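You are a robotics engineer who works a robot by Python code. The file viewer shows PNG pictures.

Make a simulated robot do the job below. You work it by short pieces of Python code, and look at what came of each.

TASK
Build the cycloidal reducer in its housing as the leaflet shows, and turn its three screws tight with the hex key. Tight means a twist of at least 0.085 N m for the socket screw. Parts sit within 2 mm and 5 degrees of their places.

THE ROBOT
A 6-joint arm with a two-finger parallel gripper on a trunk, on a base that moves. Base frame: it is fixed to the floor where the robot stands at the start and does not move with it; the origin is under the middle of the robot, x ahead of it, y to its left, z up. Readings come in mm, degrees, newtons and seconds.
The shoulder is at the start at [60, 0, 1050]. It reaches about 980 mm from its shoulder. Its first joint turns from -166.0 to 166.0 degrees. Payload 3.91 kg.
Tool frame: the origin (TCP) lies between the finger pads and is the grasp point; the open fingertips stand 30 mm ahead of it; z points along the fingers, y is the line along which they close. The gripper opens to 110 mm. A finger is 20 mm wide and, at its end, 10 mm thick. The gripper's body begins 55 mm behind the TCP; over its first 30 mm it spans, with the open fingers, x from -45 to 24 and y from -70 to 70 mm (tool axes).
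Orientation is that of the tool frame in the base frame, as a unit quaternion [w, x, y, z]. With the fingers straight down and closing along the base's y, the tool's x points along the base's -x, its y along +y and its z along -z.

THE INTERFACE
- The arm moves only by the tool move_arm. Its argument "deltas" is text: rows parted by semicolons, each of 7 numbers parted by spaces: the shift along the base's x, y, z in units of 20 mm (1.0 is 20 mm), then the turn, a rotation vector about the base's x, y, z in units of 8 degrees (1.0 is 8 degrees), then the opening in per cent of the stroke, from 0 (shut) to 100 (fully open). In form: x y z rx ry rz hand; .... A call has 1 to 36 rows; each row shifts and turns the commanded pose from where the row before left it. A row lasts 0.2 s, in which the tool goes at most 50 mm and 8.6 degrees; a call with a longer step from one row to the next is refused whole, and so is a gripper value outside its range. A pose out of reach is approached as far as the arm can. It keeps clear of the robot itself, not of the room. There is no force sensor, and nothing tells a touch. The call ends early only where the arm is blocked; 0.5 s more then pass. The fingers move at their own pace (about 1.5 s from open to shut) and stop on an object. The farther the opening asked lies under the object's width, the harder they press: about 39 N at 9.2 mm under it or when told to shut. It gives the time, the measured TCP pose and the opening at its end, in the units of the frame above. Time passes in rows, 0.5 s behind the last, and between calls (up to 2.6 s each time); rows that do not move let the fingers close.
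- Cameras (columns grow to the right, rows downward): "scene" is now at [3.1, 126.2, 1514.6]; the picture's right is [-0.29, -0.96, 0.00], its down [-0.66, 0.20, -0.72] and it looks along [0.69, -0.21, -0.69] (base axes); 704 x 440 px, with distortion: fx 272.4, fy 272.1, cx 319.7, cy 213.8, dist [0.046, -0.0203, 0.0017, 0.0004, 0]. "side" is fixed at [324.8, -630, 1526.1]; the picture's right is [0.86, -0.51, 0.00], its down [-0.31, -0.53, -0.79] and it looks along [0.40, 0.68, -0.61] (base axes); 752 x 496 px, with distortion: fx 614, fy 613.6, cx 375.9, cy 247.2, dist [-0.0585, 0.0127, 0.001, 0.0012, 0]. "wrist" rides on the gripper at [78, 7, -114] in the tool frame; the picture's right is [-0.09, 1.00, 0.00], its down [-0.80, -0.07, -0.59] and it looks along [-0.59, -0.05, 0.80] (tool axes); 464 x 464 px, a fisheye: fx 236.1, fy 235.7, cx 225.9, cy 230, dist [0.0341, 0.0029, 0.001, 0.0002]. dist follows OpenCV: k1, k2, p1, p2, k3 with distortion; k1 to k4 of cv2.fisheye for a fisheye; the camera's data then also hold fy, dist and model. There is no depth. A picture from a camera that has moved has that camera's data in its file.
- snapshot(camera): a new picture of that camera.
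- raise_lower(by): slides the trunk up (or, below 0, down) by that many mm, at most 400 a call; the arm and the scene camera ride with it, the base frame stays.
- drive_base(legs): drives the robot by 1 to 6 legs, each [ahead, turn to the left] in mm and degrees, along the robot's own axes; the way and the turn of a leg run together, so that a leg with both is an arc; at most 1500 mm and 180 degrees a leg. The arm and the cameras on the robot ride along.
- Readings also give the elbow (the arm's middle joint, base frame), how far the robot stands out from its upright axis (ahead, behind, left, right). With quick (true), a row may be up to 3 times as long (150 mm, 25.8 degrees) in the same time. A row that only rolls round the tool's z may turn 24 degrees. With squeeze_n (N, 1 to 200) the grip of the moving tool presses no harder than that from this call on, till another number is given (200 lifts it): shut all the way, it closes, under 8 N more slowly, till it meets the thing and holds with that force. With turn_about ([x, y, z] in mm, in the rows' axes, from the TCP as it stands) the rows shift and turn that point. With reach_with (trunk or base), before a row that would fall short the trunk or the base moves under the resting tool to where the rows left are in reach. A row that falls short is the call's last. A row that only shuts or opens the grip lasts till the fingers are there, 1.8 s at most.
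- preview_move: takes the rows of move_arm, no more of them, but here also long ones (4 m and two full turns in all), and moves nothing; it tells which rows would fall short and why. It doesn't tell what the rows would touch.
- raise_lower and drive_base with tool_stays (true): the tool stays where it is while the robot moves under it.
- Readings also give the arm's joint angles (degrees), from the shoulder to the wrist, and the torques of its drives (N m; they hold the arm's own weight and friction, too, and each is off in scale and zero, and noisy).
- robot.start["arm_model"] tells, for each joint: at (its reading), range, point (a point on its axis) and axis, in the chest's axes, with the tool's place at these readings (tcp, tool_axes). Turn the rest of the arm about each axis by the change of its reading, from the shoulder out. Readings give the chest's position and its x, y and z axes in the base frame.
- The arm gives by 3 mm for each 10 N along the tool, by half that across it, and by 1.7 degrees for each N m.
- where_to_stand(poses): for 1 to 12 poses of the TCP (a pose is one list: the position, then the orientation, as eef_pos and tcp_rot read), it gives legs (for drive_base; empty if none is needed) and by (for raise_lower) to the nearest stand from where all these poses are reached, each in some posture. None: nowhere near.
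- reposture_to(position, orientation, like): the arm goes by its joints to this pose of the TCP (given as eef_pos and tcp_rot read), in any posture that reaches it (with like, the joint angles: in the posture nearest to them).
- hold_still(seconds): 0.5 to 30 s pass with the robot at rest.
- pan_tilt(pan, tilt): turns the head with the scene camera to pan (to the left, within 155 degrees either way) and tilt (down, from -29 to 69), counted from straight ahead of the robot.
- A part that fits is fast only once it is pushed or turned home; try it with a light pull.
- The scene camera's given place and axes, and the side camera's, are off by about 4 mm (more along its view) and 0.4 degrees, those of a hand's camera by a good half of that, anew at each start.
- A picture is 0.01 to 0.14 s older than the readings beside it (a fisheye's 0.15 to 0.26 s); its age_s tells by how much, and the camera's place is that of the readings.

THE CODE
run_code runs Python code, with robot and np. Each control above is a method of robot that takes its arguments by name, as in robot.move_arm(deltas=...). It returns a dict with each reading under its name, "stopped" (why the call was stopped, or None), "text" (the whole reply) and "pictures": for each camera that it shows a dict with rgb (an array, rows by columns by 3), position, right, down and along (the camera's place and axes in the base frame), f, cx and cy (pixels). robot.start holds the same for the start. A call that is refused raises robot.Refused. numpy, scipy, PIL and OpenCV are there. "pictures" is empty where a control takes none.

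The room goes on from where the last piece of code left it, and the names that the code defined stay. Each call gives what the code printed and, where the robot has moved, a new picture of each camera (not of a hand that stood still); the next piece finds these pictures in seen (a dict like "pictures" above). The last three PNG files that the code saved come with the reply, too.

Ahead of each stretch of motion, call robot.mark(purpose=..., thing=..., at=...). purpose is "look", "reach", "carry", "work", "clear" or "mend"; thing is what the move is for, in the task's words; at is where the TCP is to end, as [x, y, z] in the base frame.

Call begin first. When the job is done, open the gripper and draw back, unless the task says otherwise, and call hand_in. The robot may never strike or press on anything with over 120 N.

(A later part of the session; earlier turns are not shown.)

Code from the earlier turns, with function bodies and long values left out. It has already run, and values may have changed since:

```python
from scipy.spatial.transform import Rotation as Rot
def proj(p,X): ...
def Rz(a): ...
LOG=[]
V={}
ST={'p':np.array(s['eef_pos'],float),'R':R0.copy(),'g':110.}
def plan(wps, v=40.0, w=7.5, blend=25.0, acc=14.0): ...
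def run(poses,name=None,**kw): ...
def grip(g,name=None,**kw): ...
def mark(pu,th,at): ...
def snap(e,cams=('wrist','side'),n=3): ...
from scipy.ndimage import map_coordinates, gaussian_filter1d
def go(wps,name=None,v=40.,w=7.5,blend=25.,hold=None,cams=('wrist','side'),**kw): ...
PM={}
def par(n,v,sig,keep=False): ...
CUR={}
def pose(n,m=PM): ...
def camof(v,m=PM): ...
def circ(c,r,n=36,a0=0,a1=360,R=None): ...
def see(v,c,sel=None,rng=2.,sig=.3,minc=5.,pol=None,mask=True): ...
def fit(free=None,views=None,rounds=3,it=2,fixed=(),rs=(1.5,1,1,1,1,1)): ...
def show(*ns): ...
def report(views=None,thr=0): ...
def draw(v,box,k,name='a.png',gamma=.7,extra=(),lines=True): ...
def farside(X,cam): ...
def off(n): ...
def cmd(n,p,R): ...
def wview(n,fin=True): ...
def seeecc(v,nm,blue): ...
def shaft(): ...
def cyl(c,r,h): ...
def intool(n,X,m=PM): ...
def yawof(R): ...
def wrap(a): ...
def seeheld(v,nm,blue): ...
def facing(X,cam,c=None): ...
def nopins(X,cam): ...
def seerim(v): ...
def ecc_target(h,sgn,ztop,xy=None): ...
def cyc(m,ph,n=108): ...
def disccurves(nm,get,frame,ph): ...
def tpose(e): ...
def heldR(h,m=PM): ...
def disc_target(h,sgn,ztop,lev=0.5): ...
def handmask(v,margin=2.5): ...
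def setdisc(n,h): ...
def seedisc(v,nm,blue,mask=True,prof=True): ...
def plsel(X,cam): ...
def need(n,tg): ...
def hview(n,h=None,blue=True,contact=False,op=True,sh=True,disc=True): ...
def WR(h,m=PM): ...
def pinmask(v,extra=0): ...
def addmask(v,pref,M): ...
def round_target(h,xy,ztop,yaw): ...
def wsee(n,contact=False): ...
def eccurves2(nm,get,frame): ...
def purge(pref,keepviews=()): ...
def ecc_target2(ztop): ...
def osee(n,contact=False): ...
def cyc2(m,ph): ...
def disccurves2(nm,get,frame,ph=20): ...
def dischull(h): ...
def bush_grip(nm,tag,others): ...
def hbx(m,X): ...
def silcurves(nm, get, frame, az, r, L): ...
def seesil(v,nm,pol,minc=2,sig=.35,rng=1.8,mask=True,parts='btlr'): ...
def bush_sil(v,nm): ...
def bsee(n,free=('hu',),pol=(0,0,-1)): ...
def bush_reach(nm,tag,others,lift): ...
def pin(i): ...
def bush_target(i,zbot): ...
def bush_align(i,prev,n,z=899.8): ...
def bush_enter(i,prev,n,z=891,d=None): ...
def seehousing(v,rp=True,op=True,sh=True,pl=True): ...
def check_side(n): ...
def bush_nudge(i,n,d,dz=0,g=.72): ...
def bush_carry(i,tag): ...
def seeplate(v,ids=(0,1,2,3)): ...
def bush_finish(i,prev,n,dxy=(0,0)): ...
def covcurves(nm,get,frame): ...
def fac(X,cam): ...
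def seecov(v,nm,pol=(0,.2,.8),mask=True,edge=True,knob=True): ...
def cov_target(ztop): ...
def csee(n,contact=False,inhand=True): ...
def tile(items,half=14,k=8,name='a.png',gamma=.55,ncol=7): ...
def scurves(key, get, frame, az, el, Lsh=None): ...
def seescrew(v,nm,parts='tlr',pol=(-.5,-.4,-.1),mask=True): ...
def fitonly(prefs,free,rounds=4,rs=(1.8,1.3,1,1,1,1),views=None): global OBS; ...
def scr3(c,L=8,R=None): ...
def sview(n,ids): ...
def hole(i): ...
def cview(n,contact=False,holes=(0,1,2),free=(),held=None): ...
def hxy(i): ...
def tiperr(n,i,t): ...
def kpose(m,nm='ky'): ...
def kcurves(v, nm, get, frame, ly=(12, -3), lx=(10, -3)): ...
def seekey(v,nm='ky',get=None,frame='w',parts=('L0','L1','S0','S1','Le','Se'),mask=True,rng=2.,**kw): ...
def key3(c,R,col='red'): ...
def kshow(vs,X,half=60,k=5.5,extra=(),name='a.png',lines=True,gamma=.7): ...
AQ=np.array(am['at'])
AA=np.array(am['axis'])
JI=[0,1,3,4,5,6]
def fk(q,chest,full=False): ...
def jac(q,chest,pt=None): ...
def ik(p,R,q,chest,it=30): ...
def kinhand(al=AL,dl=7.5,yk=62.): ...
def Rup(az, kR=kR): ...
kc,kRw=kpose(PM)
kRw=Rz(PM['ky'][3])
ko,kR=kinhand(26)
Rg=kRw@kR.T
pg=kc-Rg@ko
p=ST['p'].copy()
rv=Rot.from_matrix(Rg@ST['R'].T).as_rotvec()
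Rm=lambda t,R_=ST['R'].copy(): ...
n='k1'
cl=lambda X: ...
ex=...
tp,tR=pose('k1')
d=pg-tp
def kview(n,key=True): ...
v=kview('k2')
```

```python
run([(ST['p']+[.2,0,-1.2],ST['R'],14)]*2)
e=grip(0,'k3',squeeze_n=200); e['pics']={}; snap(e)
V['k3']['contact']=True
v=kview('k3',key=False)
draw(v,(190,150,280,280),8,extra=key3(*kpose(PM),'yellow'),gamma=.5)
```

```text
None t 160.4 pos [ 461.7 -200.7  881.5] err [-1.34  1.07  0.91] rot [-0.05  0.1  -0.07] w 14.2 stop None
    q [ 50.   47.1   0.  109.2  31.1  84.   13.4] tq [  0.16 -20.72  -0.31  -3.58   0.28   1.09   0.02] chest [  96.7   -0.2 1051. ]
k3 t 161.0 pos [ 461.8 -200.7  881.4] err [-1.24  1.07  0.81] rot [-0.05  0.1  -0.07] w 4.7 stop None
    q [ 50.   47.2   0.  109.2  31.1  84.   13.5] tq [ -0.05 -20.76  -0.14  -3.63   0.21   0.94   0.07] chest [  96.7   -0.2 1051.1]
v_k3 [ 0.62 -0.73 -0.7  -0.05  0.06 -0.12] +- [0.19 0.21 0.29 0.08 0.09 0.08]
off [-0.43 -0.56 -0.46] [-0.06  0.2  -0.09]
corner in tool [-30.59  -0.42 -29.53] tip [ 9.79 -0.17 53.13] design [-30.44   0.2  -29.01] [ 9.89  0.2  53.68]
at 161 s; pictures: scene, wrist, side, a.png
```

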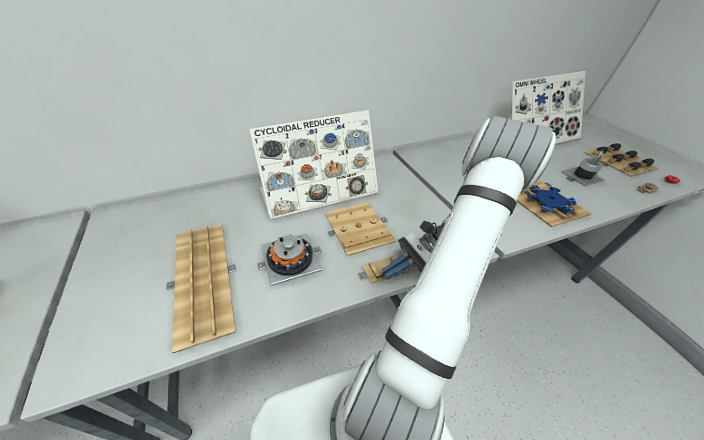

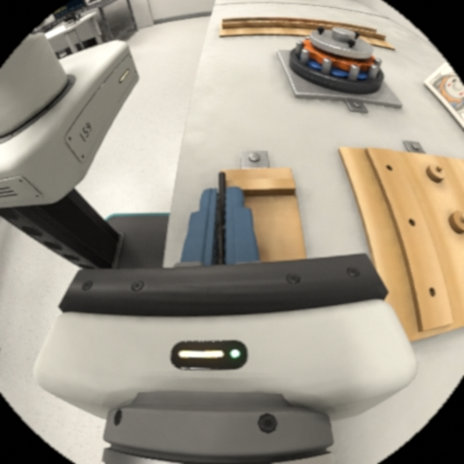

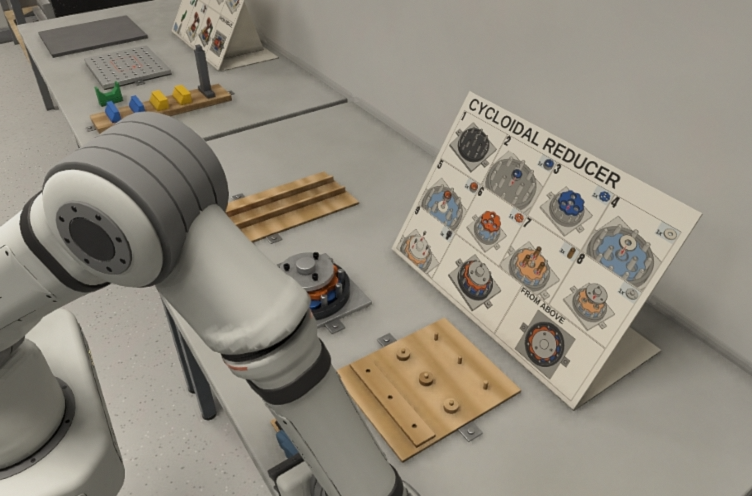

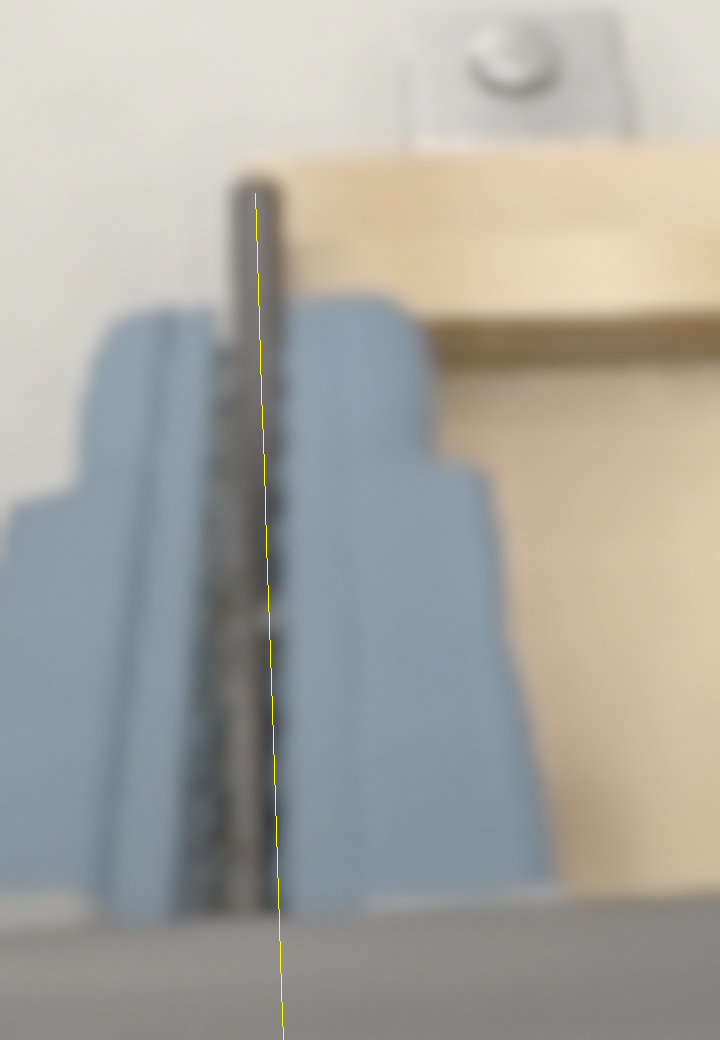

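```python
KG=dict(p=ST['p'].copy(),R=ST['R'].copy(),pose=pose('k3'))
ko=np.array([-30.6,.2,-29.5]); tipk=ko+kR[:,1]*92; print(tipk)
HT=915.3
R1=Rup(115,kR); p1=np.r_[hxy(0),HT+9]-R1@tipk-[.2,.7,0]; print(p1)
p0=ST['p'].copy(); R0_=ST['R'].copy(); rv=Rot.from_matrix(R1@R0_.T).as_rotvec(); Rm=lambda t:Rot.from_rotvec(rv*t).as_matrix()@R0_
wps=[(p0+[0,0,35],None,0,12),(p0+[40,60,110],Rm(.3),0,35),(p1+[-8,-15,32],R1,0,35),(p1,R1,0,15)]
ps=plan(wps,blend=18); q=LOG[-1]['q'].copy()
for p_,R_,g_ in ps[::2]:
    q=ik(p_,R_,q,LOG[-1]['chest']); print(np.round(p_+R_@tipk),np.round(q[JI]))
```

```text
[ 9.73  0.2  53.19]
[599.52  45.19 976.37]
[ 459. -150.  877.] [ 50.  46. 109.  31.  85.  14.]
[ 462. -145.  904.] [ 49.  41. 111.  31.  85.  15.]
[ 481. -121.  931.] [ 43.  30. 116.  30.  77.  19.]
[502. -96. 952.] [ 34.  20. 120.  28.  67.  26.]
[523. -68. 949.] [ 24.  13. 123.  22.  55.  36.]
[545. -42. 948.] [ 12.  10. 125.  10.  45.  52.]
[568. -16. 949.] [ -1.   9. 126. -10.  40.  77.]
[591.   9. 954.] [-12.  12. 124. -31.  44. 101.]
[604.  28. 933.] [-17.  17. 123. -39.  44. 111.]
at 161 s; pictures: none, as the robot has not moved
```

```python
mark('carry','hex key',p1-[0,0,12])
e=go(wps,'k4',blend=18)
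v=cview('k4',holes=())
tp,tR=pose('k4'); kk=key3(tp+tR@ko,tR@kR,'yellow'); print('tip rel head',tp+tR@tipk-np.r_[hxy(0),HT])
sx=sum([scr3(np.r_[hxy(i),HT],3.3) for i in range(3)],[])
draw(v,(120,70,330,240),6,extra=kk+sx)
draw(('k4','side'),(270,195,370,305),9,name='b.png',extra=kk+sx,lines=False)
```

```text
k4 t 165.2 pos [601.1  44.6 974.7] err [ 1.58 -0.59 -1.67] rot [ 0.08 -0.08 -0.01] w 4.7 stop None
    q [-17.2  17.8   0.  122.2 -39.1  43.2 112. ] tq [  0.55 -15.4   -0.22  -6.07  -0.26   0.12   0.02] chest [  96.7   -0.2 1051.1]
v_k4 [-0.07  0.17 -0.48  0.18  0.14 -0.03] +- [0.12 0.13 0.13 0.09 0.07 0.06]
off [ 1.14 -1.48 -1.52] [ 0.34  0.13 -0.06]
tip rel head [ 0.82 -1.87  7.39]
at 165 s; pictures: scene, wrist, side, a.png, b.png
```

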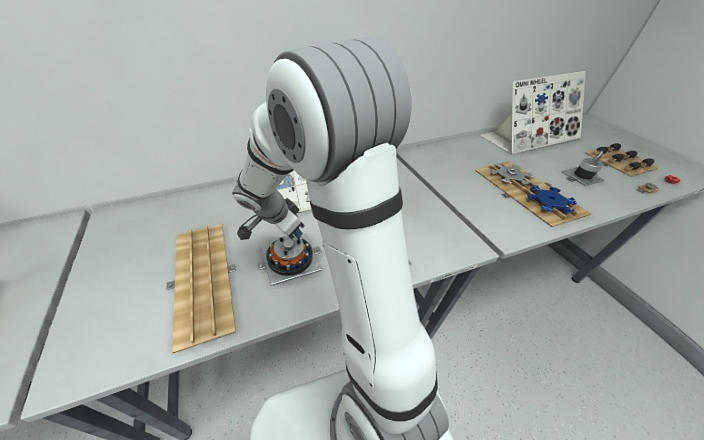

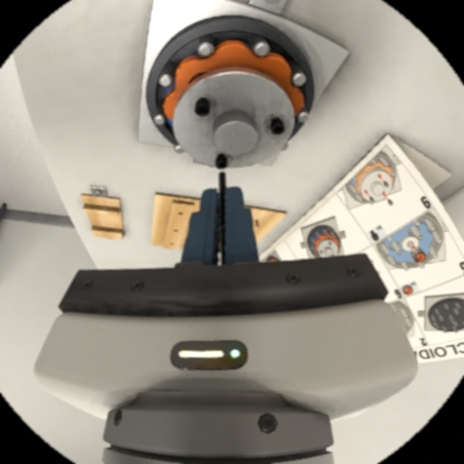

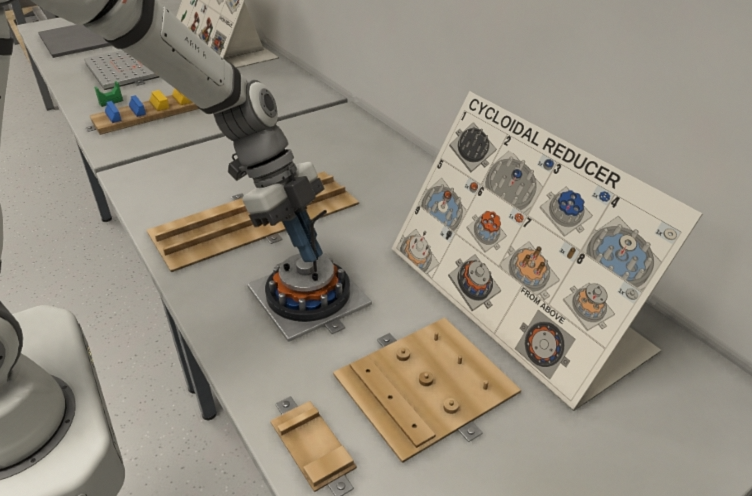

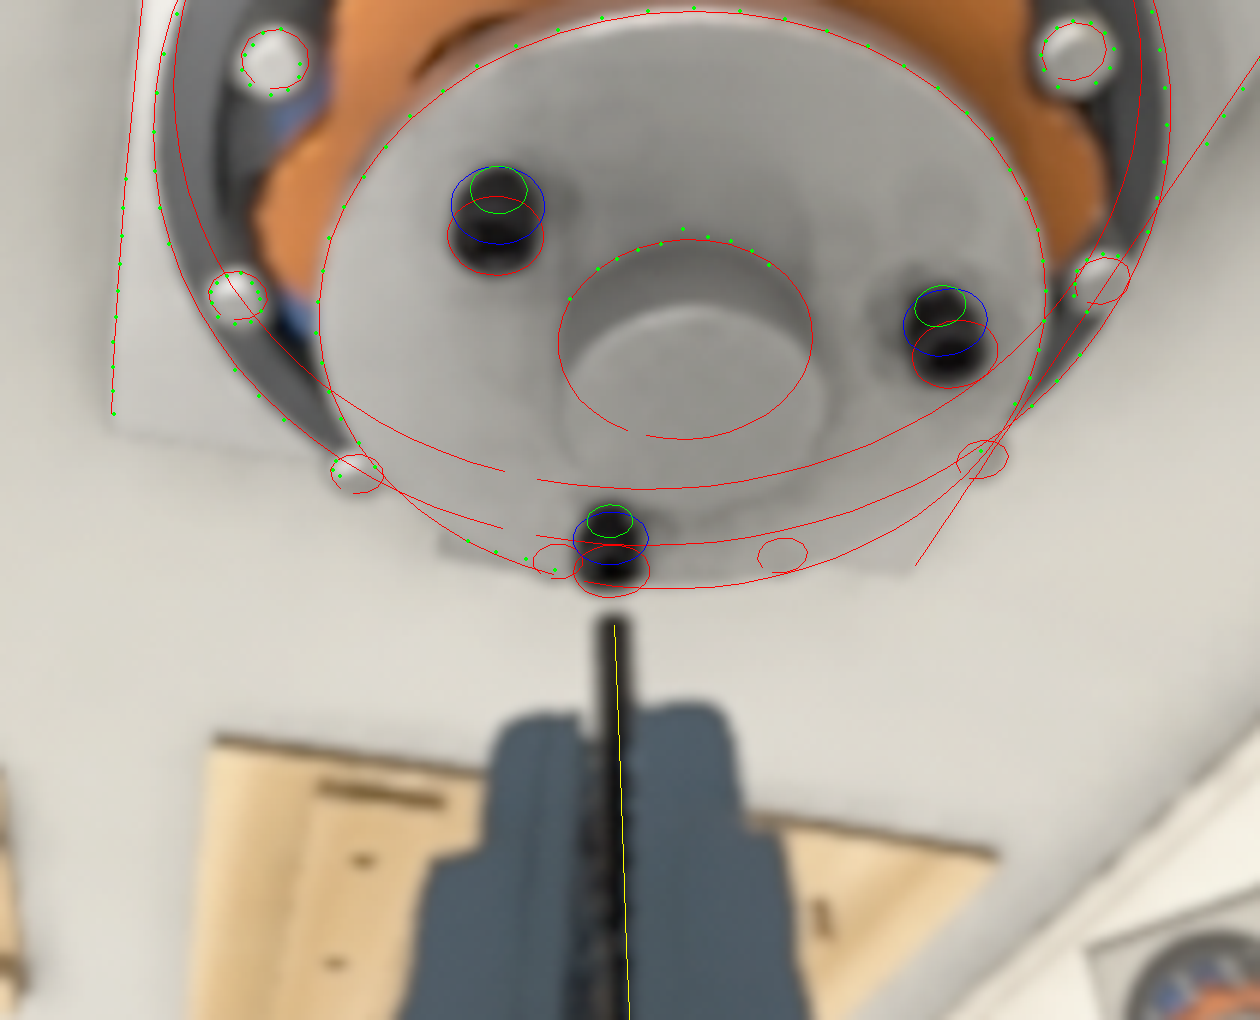

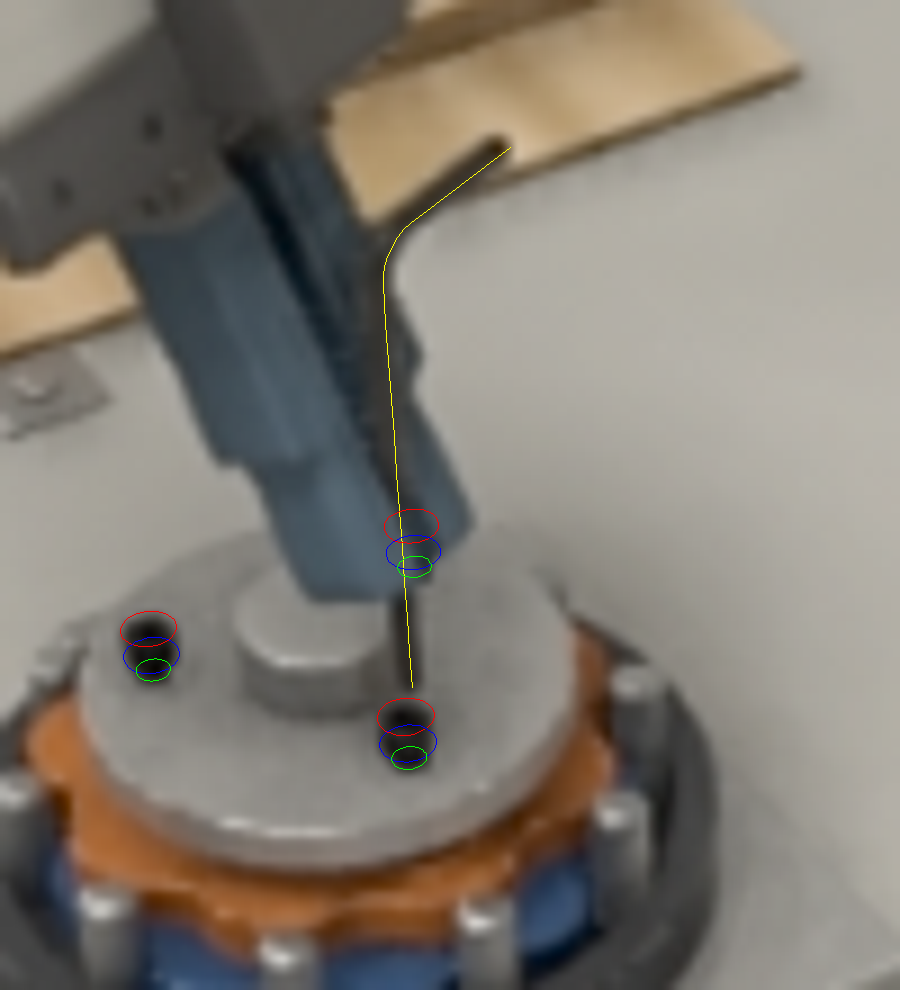

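```python
for i in range(3): par('st%d'%i,np.r_[hxy(i),HT],[.6,.6,.6])
for n in ['sd3','sd4','sd5']:
    for i in (1,2): seescrew((n,'wrist'),'st%d'%i,pol=(-.33,-.33,-.33))
for i in range(3): seescrew(('k4','wrist'),'st%d'%i,pol=(-.33,-.33,-.33))
for i in (0,2): seescrew(('k4','side'),'st%d'%i,pol=(-.33,-.33,-.33),mask=False)
for i in (1,2): seescrew(('sd2','side'),'st%d'%i,pol=(-.33,-.33,-.33),mask=False)
fitonly(['st'],['st0','st1','st2']); show('st0','st1','st2'); print([hxy(i) for i in range(3)])
# key in hand: tip position in the tool frame, small turns about the key's own axes
def hkpose(m,nm,R0k):
    R=R0k@Rot.from_rotvec(m[nm][3:6],degrees=True).as_matrix(); return m[nm][:3]-R[:,1]*m['kd'][0],R
KR0=kR.copy(); par('hk',np.r_[tipk,0,0,0],[.7,.4,.7,.7,10,.7])
hk=lambda m:hkpose(m,'hk',KR0)
seekey(('k4','wrist'),'hk',hk,'t',parts=('L0','L1','Le'),mask=False,ly=(81,90))
v=('k4','side'); seekey(v,'hk',hk,'t',parts=('L0','L1','S0','S1','Se'),mask=False,ly=(76,90),lx=(14,-3))
fitonly(['Khk'],['hk']); show('hk'); 
tp,tR=pose('k4'); c,R=hk(PM); kk=key3(tp+tR@c,tR@R,'yellow'); print('tip rel head',tp+tR@PM['hk'][:3]-PM['st0'],'axis',tR@R[:,1])
draw(('k4','wrist'),(195,140,250,200),15,extra=kk)
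draw(('k4','side'),(290,200,340,290),11,name='b.png',extra=kk)
```

```text
st0 [605.76  32.31 914.93] +- [0.07 0.12 0.13]
st1 [629.66  78.69 915.1 ] +- [0.04 0.05 0.14]
st2 [577.81  76.39 915.18] +- [0.03 0.04 0.1 ]
[array([606.06,  32.77]), array([629.93,  78.96]), array([577.99,  76.54])]
hk [10.13 -0.05 53.07 -0.42 -1.16 -0.13] +- [0.12 0.07 0.23 0.43 1.55 0.37]
tip rel head [ 0.71 -1.15  7.7 ] axis [ 0.  0. -1.]
at 165 s; pictures: a.png, b.png
```

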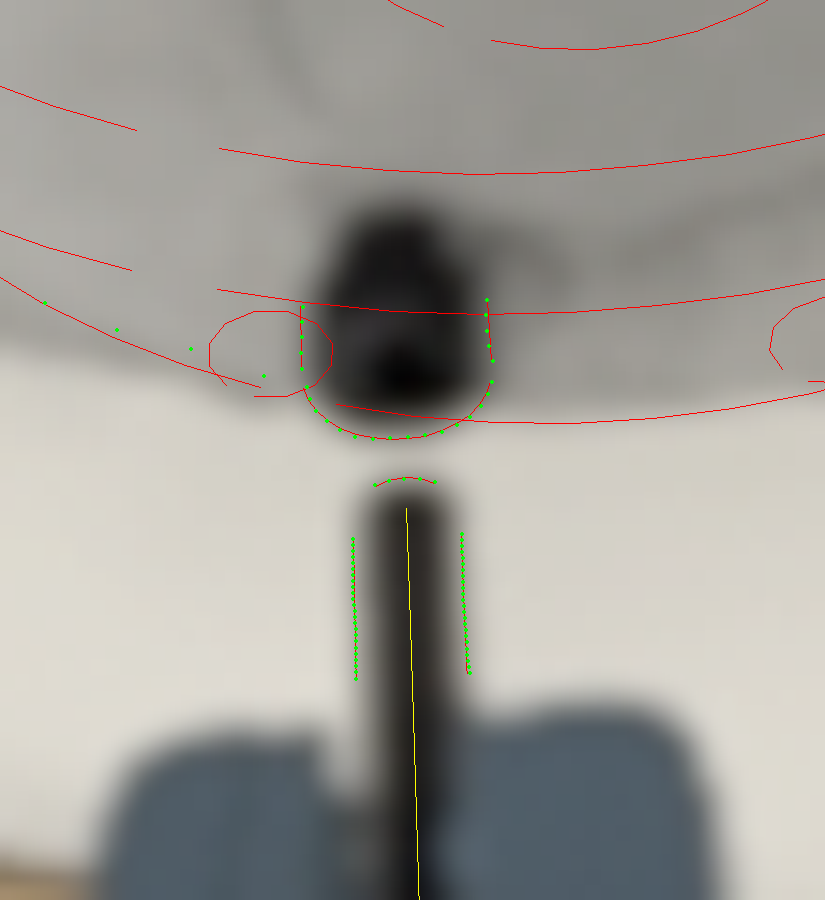

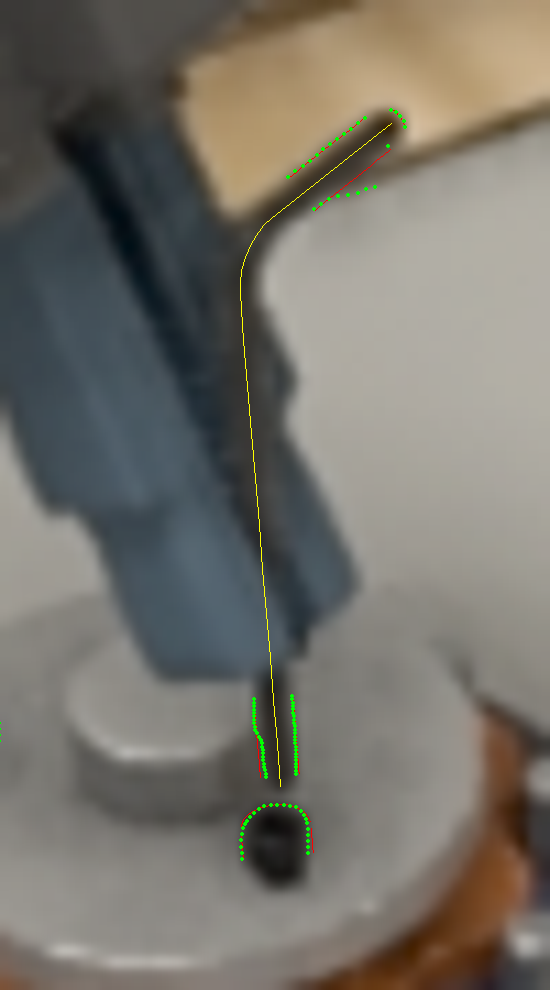

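```python
def sxy(i): return PM['st%d'%i][:2]*.7+pin(i)[:2]*.3
def kerr(n,i,nm='hk',z=915.05):
    tp,tR=pose(n); d=tp+tR@PM[nm][:3]-np.r_[sxy(i),z]; print('tip rel head',d); return d
d=kerr('k4',0)
e=go([(ST['p']-[d[0]*.65,d[1]*.65,d[2]-1.0],None,0,4)],'k5')
v=cview('k5',holes=()); d=kerr('k5',0)
```

```text
tip rel head [ 0.69 -1.29  7.57]
k5 t 166.0 pos [599.   46.7 969.6] err [-0.07  0.67 -0.2 ] rot [ 0.06 -0.07  0.09] w 4.7 stop None
    q [-17.5  18.3   0.  122.6 -39.6  42.7 113. ] tq [  0.37 -15.38  -0.15  -6.05  -0.24   0.17   0.  ] chest [  96.8   -0.2 1051. ]
v_k5 [ 0.53 -0.52  0.15  0.28  0.08 -0.08] +- [0.12 0.13 0.13 0.09 0.07 0.06]
off [ 0.31 -0.47  0.14] [ 0.33  0.08 -0.04]
tip rel head [-0.55  0.54  2.67]
at 166 s; pictures: scene, wrist, side
```

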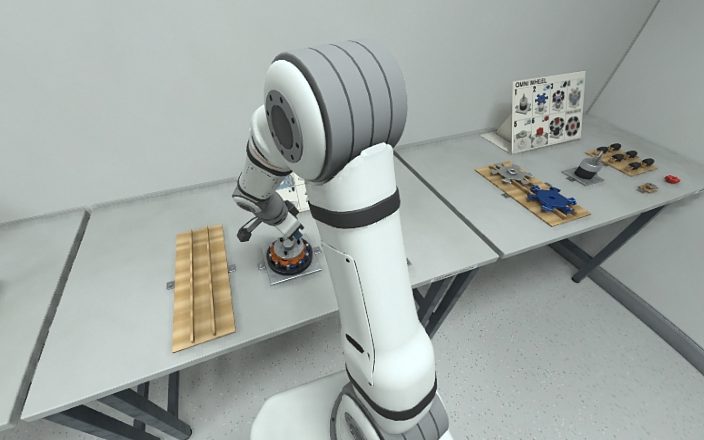

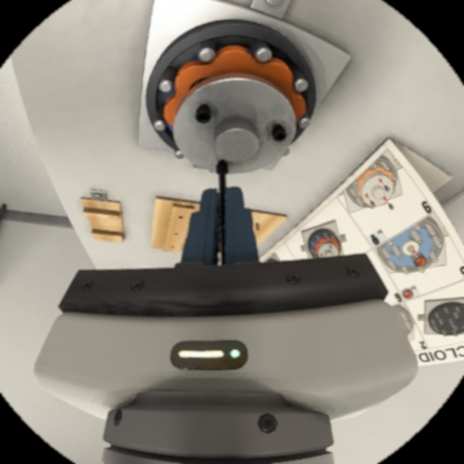

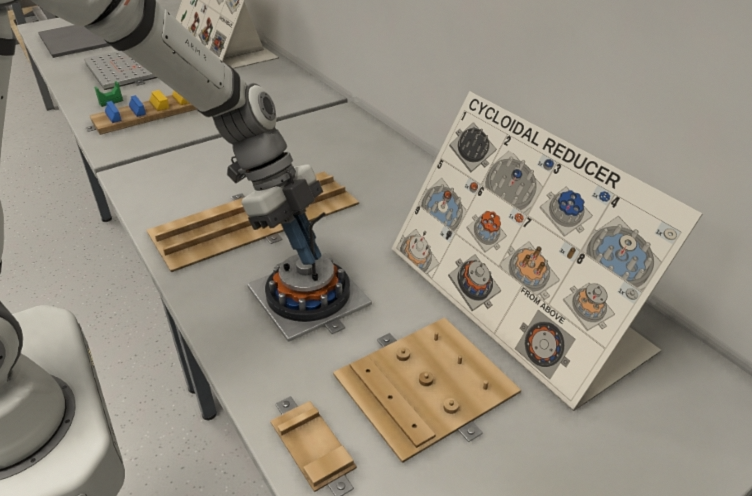

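```python
mark('work','screw',ST['p']+[0,0,-7])
p=ST['p']+[.4,-.4,0]
e=go([(p-[0,0,1.2],None,0,1.5),(p-[0,0,4.4],None,0,1.5)],'k6',blend=0)
v=cview('k6',holes=(),contact=True); d=kerr('k6',0)
for n in ['k4','k5','k6']:
    im=V[n]['pics']['wrist']['f32'].mean(2); print(n,np.round(im[152:180,220:223].mean(1)).astype(int))
draw(('k6','wrist'),(195,140,250,200),15,lines=False,extra=scr3(PM['st0'],3.3))
```

```text
k6 t 167.3 pos [599.9  45.9 968.3] err [0.43 0.27 2.9 ] rot [-0.09 -0.14 -0.08] w 4.7 stop None
    q [-17.5  18.7   0.  122.7 -40.3  42.3 113.8] tq [ -0.92 -13.81  -0.08  -4.31   0.29   0.05   0.  ] chest [  96.7   -0.3 1051.1]
v_k6 [-0.49 -0.58 -1.05  0.25  0.17 -0.08] +- [0.11 0.13 0.13 0.09 0.07 0.06]
off [ 0.26 -0.57  1.33] [ 0.23  0.03 -0.09]
tip rel head [-0.17 -0.06 -0.52]
k4 [ 94  66  35  14   9   8   9  12  17  19  15   8   3   2   8  32  76 130 160 142  92  47  29  28  29  30  30  31]
k5 [122 121 119 117 115 112 101  74  40  16   8   8   8   9  13  18  20  15  13  17  20  21  24  26  26  26  26  29]
k6 [117 117 117 116 114 113 111 109 100  78  47  19   8   8   8   9  10  16  20  19  18  21  22  23  24  25  26  28]
at 167 s; pictures: scene, wrist, side, a.png
```

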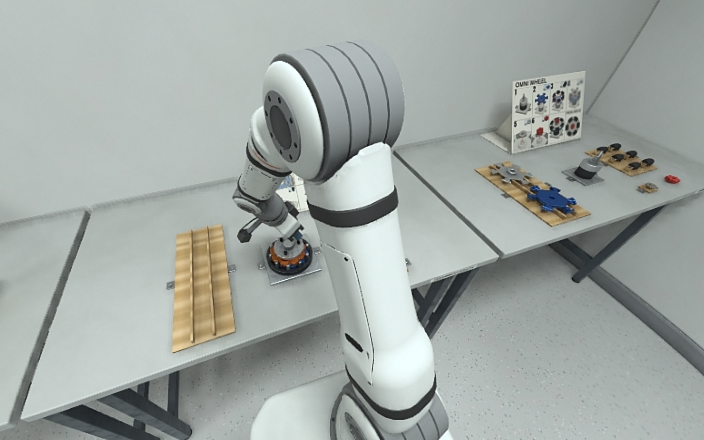

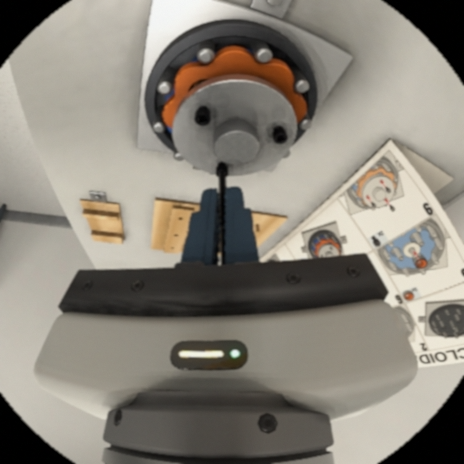

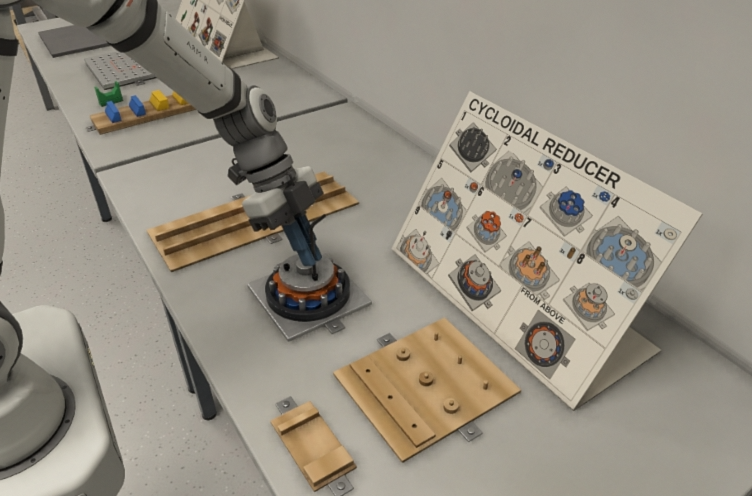

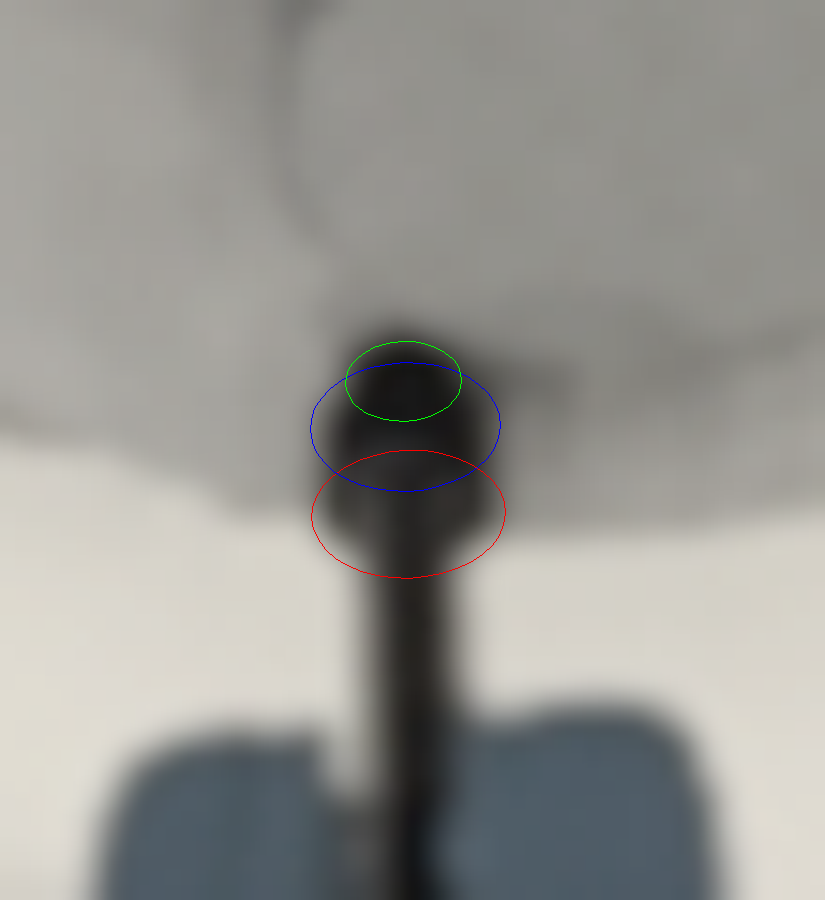

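```python
def turnposes(tip,dang,dz,step=5.,dxy=(0,0),zfrac=1.,g=0,ease=True):
    c=ST['p']+ST['R']@tip; R=ST['R'].copy(); n=max(1,int(np.ceil(abs(dang)/step-1e-6)))
    w=np.ones(n)
    if ease and n>=3: w=np.r_[.5,np.ones(n-1),.5]
    t=np.cumsum(w)/w.sum(); out=[]
    for s in t:
        Rs=Rz(dang*s)@R; out.append((c+[dxy[0]*s,dxy[1]*s,dz*min(1,s/zfrac)]-Rs@tip,Rs,g))
    return out
def runs(ps,name,hold=2,cams=('wrist','side'),**kw):
    e=run(ps+[ps[-1]]*hold,name,**kw); e['pics']={}; snap(e,cams,4); return e
ps=turnposes(PM['hk'][:3],-60,-2.6,5,zfrac=.4)
print(ik(ps[-1][0],ps[-1][1],LOG[-1]['q'],LOG[-1]['chest']))
e=runs(ps,'k7')
v=cview('k7',holes=(),contact=True); d=kerr('k7',0)
tp,tR=pose('k7'); c,R=hk(PM); kk=key3(tp+tR@c,tR@R,'yellow')
draw(('k7','wrist'),(195,140,250,200),15,lines=False,extra=scr3(PM['st0'],3.3)+kk)
draw(('k7','side'),(280,200,350,290),11,name='b.png',extra=kk,lines=False)
```

```text
[-13.1   29.81   0.   104.7  -18.6   66.58 148.74]
k7 t 170.4 pos [613.5  46.  967. ] err [-0.07  1.65  4.2 ] rot [-0.45 -0.42  0.06] w 4.7 stop None
    q [-13.4  29.3   0.  104.6 -19.1  67.  149.2] tq [ -1.35 -14.25  -0.26  -3.44   1.07  -0.41   0.07] chest [  96.3   -0.4 1051.1]
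v_k7 [-0.48  0.16  0.06  0.06 -0.26 -0.14] +- [0.12 0.11 0.13 0.07 0.07 0.07]
off [-0.69  0.53  3.98] [-0.37 -0.61 -0.  ]
tip rel head [-0.51  0.52 -0.42]
at 170 s; pictures: scene, wrist, side, a.png, b.png
```

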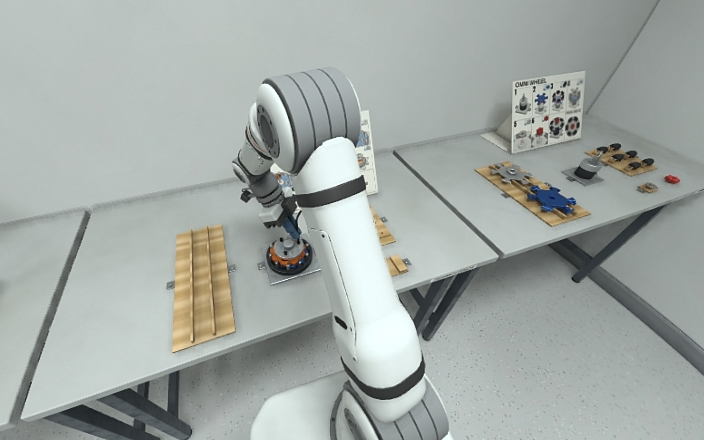

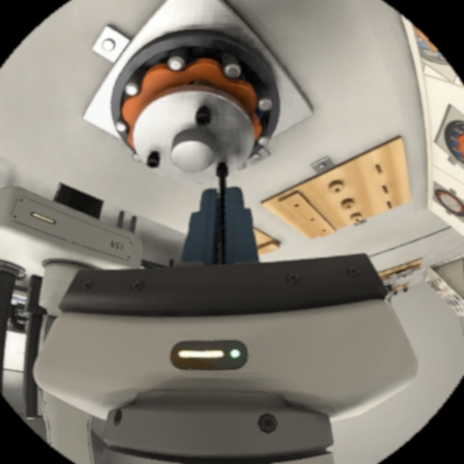

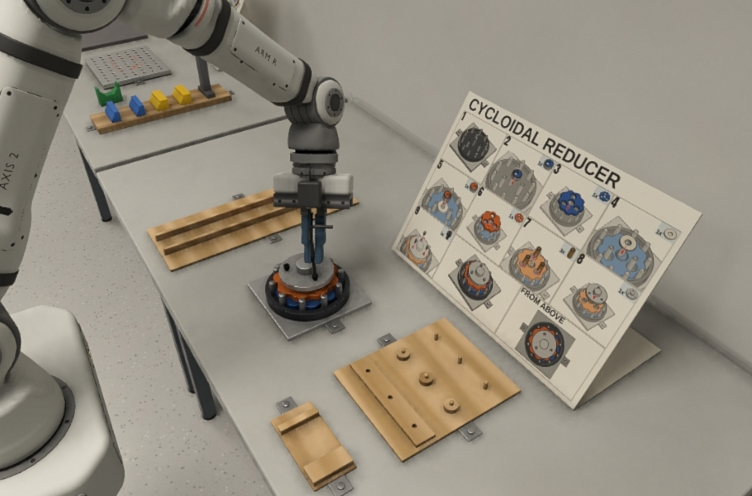

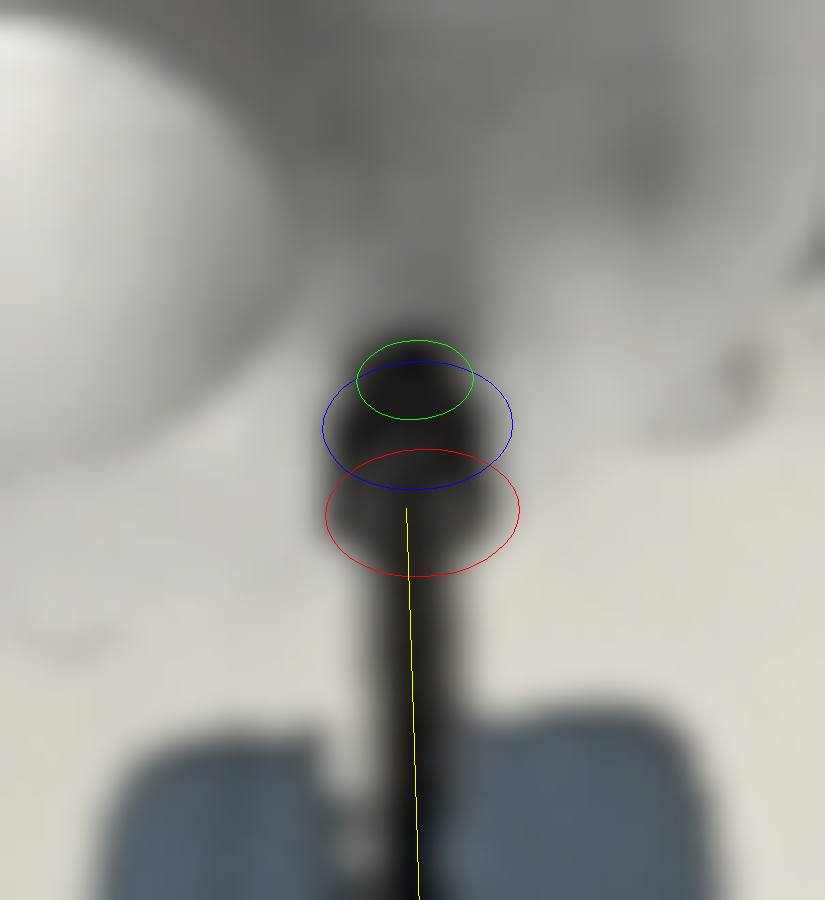

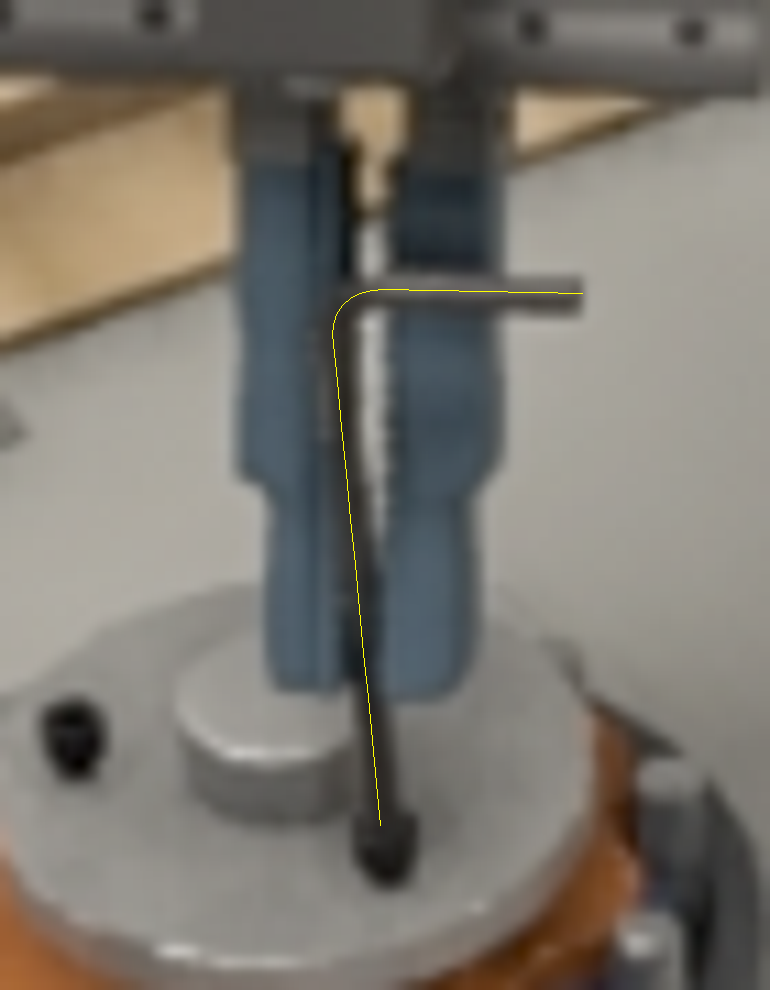

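```python
def gfeat(q,chest):
    # gravity regressors: first moments of upper arm, forearm, hand (each 3) -> torque on the 6 joints
    R=np.eye(3); Rs=[]
    for i in range(7):
        a=AA[i]/max(np.linalg.norm(AA[i]),1e-9); R=R@Rot.from_rotvec(a*(q[i]-AQ[i]),degrees=True).as_matrix(); Rs.append(R)
    p,Rt,P,A=fk(q,chest,True); g=np.array([0,0,-1.]); F=[]
    ua=(P[3]-P[1])/np.linalg.norm(P[3]-P[1]); fa=(P[5]-P[3])/np.linalg.norm(P[5]-P[3]); fb=np.cross(A[3],fa)
    for vec,last in((ua,1),(fa,3),(fb,3),(Rt[:,2],5),(Rt[:,0],6),(Rt[:,1],6)):
        F.append([-(A[j]@np.cross(vec,g)) if j<=last else 0 for j in JI])
    return np.array(F).T
free=[e for e in LOG if 'q' in e and e['name'] in ['start','drive','in1','in1b','be1','be2','bd1','wa1','wa2','oe1','oe2','od1','ba1','ba2','bb1','bb2','bc1','bc2','cv1','sa1','sa2','sa4','sa5','sb1','sb3','sb4','sd1','sd3','sd4','k1','k2','k4','k5','be4','wa3','oe4','ba3','bb3','bc3']]
X=np.array([gfeat(e['q'],e['chest']) for e in free]); Y=np.array([e['tq'][JI] for e in free]); SIGT=np.array([.3,.5,.35,.07,.07,.04])
Am=np.concatenate([np.concatenate([x,np.eye(6)],1)/SIGT[:,None] for x in X]); b=(Y/SIGT).ravel()
GP=np.linalg.lstsq(np.vstack([Am,np.eye(12)*.05]),np.r_[b,np.zeros(12)],rcond=None)[0]; print(GP)
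def text(e): return e['tq'][JI]-gfeat(e['q'],e['chest'])@GP[:6]-GP[6:]
print(np.std([text(e) for e in free],0))
def wrench(e,tip,tq=None):
    p,R=fk(e['q'],e['chest']); J=jac(e['q'],e['chest'],p+R@tip); J[:3]/=1000
    A_=-J.T[:,[0,1,2,5]]/SIGT[:,None]; t=text(e) if tq is None else tq; w=np.linalg.lstsq(A_,t/SIGT,rcond=None)[0]
    return w   # force on the tip (N), twist about z (N m)
for n in ['k1','k2','k4','k5','k6','k7']: print(n,text(V[n]),wrench(V[n],PM['hk'][:3]))
for n in ['sa6','sa7','sb5','sd5']: print(n,wrench(V[n],np.array([0,0,40.])))
```

```text
[21.95  8.13  0.1   1.14  0.04  0.01  0.06 -0.59 -0.35  0.01 -0.04  0.05]
[0.3  0.39 0.24 0.06 0.06 0.03]
k1 [-0.35 -0.29 -0.15 -0.05  0.    0.04] [ 0.13 -0.16  0.09  0.01]
k2 [-0.09 -0.32  0.2   0.03  0.03  0.01] [-0.   -0.27 -0.06  0.01]
k4 [ 0.49 -0.33  0.12  0.03 -0.   -0.04] [-0.02  0.24  0.32 -0.02]
k5 [ 0.31 -0.22  0.04  0.04  0.04 -0.06] [ 0.3   0.08 -0.01 -0.04]
k6 [-0.98  1.44  1.73  0.57 -0.09 -0.06] [ 2.18 -1.72  2.95 -0.06]
k7 [-1.41  4.84  2.91  1.3  -0.76  0.01] [ 1.81 -2.73 10.55  0.04]
sa6 [-0.38 -0.51 -1.46 -0.  ]
sa7 [-0.99 -0.41  4.8  -0.01]
sb5 [-0.53  0.23  5.09  0.03]
sd5 [-0.12  2.13  3.06 -0.02]
at 170 s; pictures: none, as the robot has not moved
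```

```python
tipk=PM['hk'][:3].copy()
def seq(*steps):
    # each step: (dang,dz,step,dxy); chained about the key's tip
    p,R=ST['p'].copy(),ST['R'].copy(); out=[]
    for s in steps:
        dang,dz,n=s[:3]; dxy=s[3] if len(s)>3 else (0,0); c=p+R@tipk
        for t in np.linspace(0,1,n+1)[1:]:
            Rs=Rz(dang*t)@R; out.append((c+[dxy[0]*t,dxy[1]*t,dz*t]-Rs@tipk,Rs,0))
        p,R=out[-1][:2]
    return out
e=runs(seq((0,5.8,2,(.3,-.35)),(30,0,5),(0,0,1),(0,-4.5,3)),'k8')
v=cview('k8',holes=(),contact=True); d=kerr('k8',0); print(wrench(e,tipk))
```

```text
k8 t 173.1 pos [608.2  47.7 966.1] err [1.21 1.17 2.  ] rot [-0.12 -0.41 -0.06] w 4.7 stop None
    q [-16.7  24.4   0.  113.2 -29.6  56.  131.4] tq [  0.42 -14.98  -0.33  -3.6    0.27   0.38   0.05] chest [  96.6   -0.1 1051.1]
v_k8 [-1.33 -0.37  0.02  0.18 -0.1  -0.06] +- [0.11 0.12 0.14 0.09 0.07 0.07]
off [-0.96 -0.14  2.38] [ 0.11 -0.47 -0.07]
tip rel head [-0.63 -0.06 -0.74]
[2.09 0.6  5.64 0.02]
at 173 s; pictures: scene, wrist, side
```

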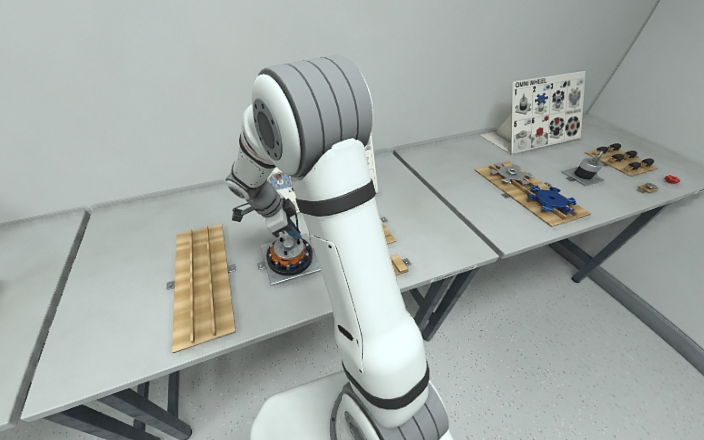

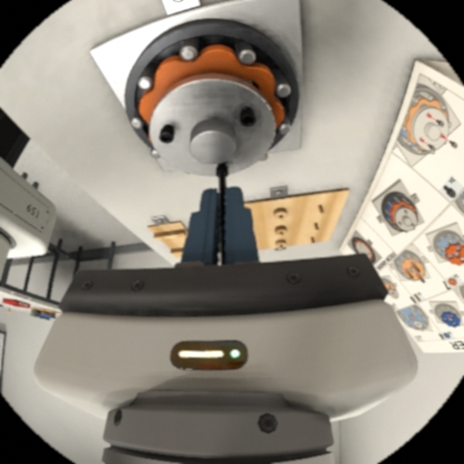

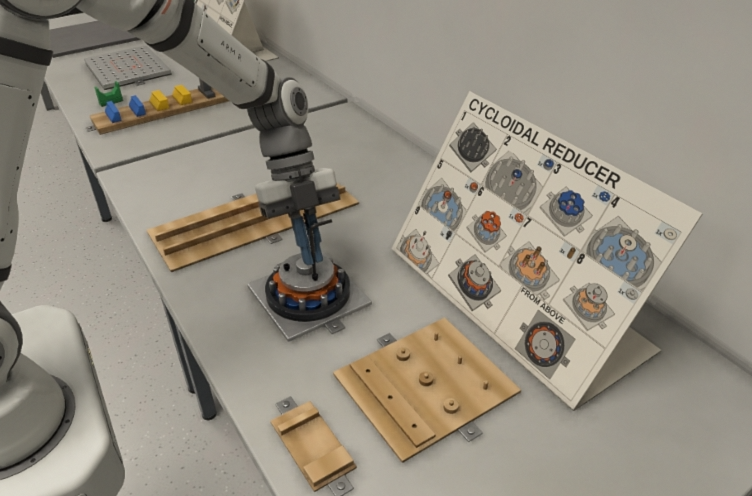

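```python
def centre_on(v,c3,axis,zs,half=7.,step=.2):
    # lateral centre (mm) of a dark upright thing at heights zs along axis through c3, seen in view v
    cam=camof(v); p=V[v[0]]['pics'][v[1]]; im=p['f32'].mean(2); d=cam['position']-c3; n=np.cross([0,0,1.],d); n/=np.linalg.norm(n); s=np.arange(-half,half+1e-6,step); out=[]
    for z in zs:
        uv=proj(cam,c3+np.array(axis)*z+s[:,None]*n); pr=map_coordinates(im,[uv[:,1],uv[:,0]],order=3); g=gaussian_filter1d(pr,2,order=1)
        m=len(s)//2; i=g[:m].argmin(); j=m+g[m:].argmax()
        def sub(k):
            if k<=0 or k>=len(g)-1: return s[k]
            return s[k]+step*.5*(g[k-1]-g[k+1])/(g[k-1]-2*g[k]+g[k+1])
        out.append(((sub(i)+sub(j))/2,sub(j)-sub(i)))
    return n,np.array(out)
for n in ['k5','k6','k7','k8']:
    for cam in('wrist','side'):
        c3=np.r_[sxy(0),915.05]; nn,a=centre_on((n,cam),c3,[0,0,1],[-5,-4,-3,-2],half=8); nn,b=centre_on((n,cam),c3,[0,0,1],[7,9,11,13],half=6)
        tp,tR=pose(n); print(n,cam,'dir',nn[:2],'head',a.mean(0),'key',b.mean(0),'model key',(tp+tR@tipk-c3)@nn)
tp,tR=pose('k8'); c,R=hk(PM); kk=key3(tp+tR@c,tR@R,'yellow')
draw(('k8','wrist'),(195,140,250,200),15,lines=False,extra=scr3(PM['st0'],3.3)+kk)
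draw(('k8','side'),(295,245,335,290),20,name='b.png',extra=kk+scr3(PM['st0'],3.3),lines=False)
```

```text
k5 wrist dir [-0.93 -0.36] head [0.11 8.73] key [0.31 4.64] model key 0.3212022891506334
k5 side dir [ 0.92 -0.39] head [-0.34  9.06] key [-1.09  4.96] model key -0.7230262790407584
k6 wrist dir [-0.93 -0.36] head [0.1  8.73] key [0.1  4.69] model key 0.17741469340727128
k6 side dir [ 0.92 -0.39] head [-0.31  9.17] key [-0.21  4.34] model key -0.1325649170249444
k7 wrist dir [-0.79  0.62] head [0.54 8.64] key [0.62 4.74] model key 0.7234449291281567
k7 side dir [ 0.92 -0.39] head [-0.33  9.15] key [-0.16  4.36] model key -0.6760674068687357
k8 wrist dir [-0.99  0.15] head [0.49 8.67] key [0.58 4.68] model key 0.6112426193415803
k8 side dir [ 0.92 -0.39] head [-0.31  9.13] key [-0.37  4.28] model key -0.550929535055165
at 173 s; pictures: a.png, b.png
```

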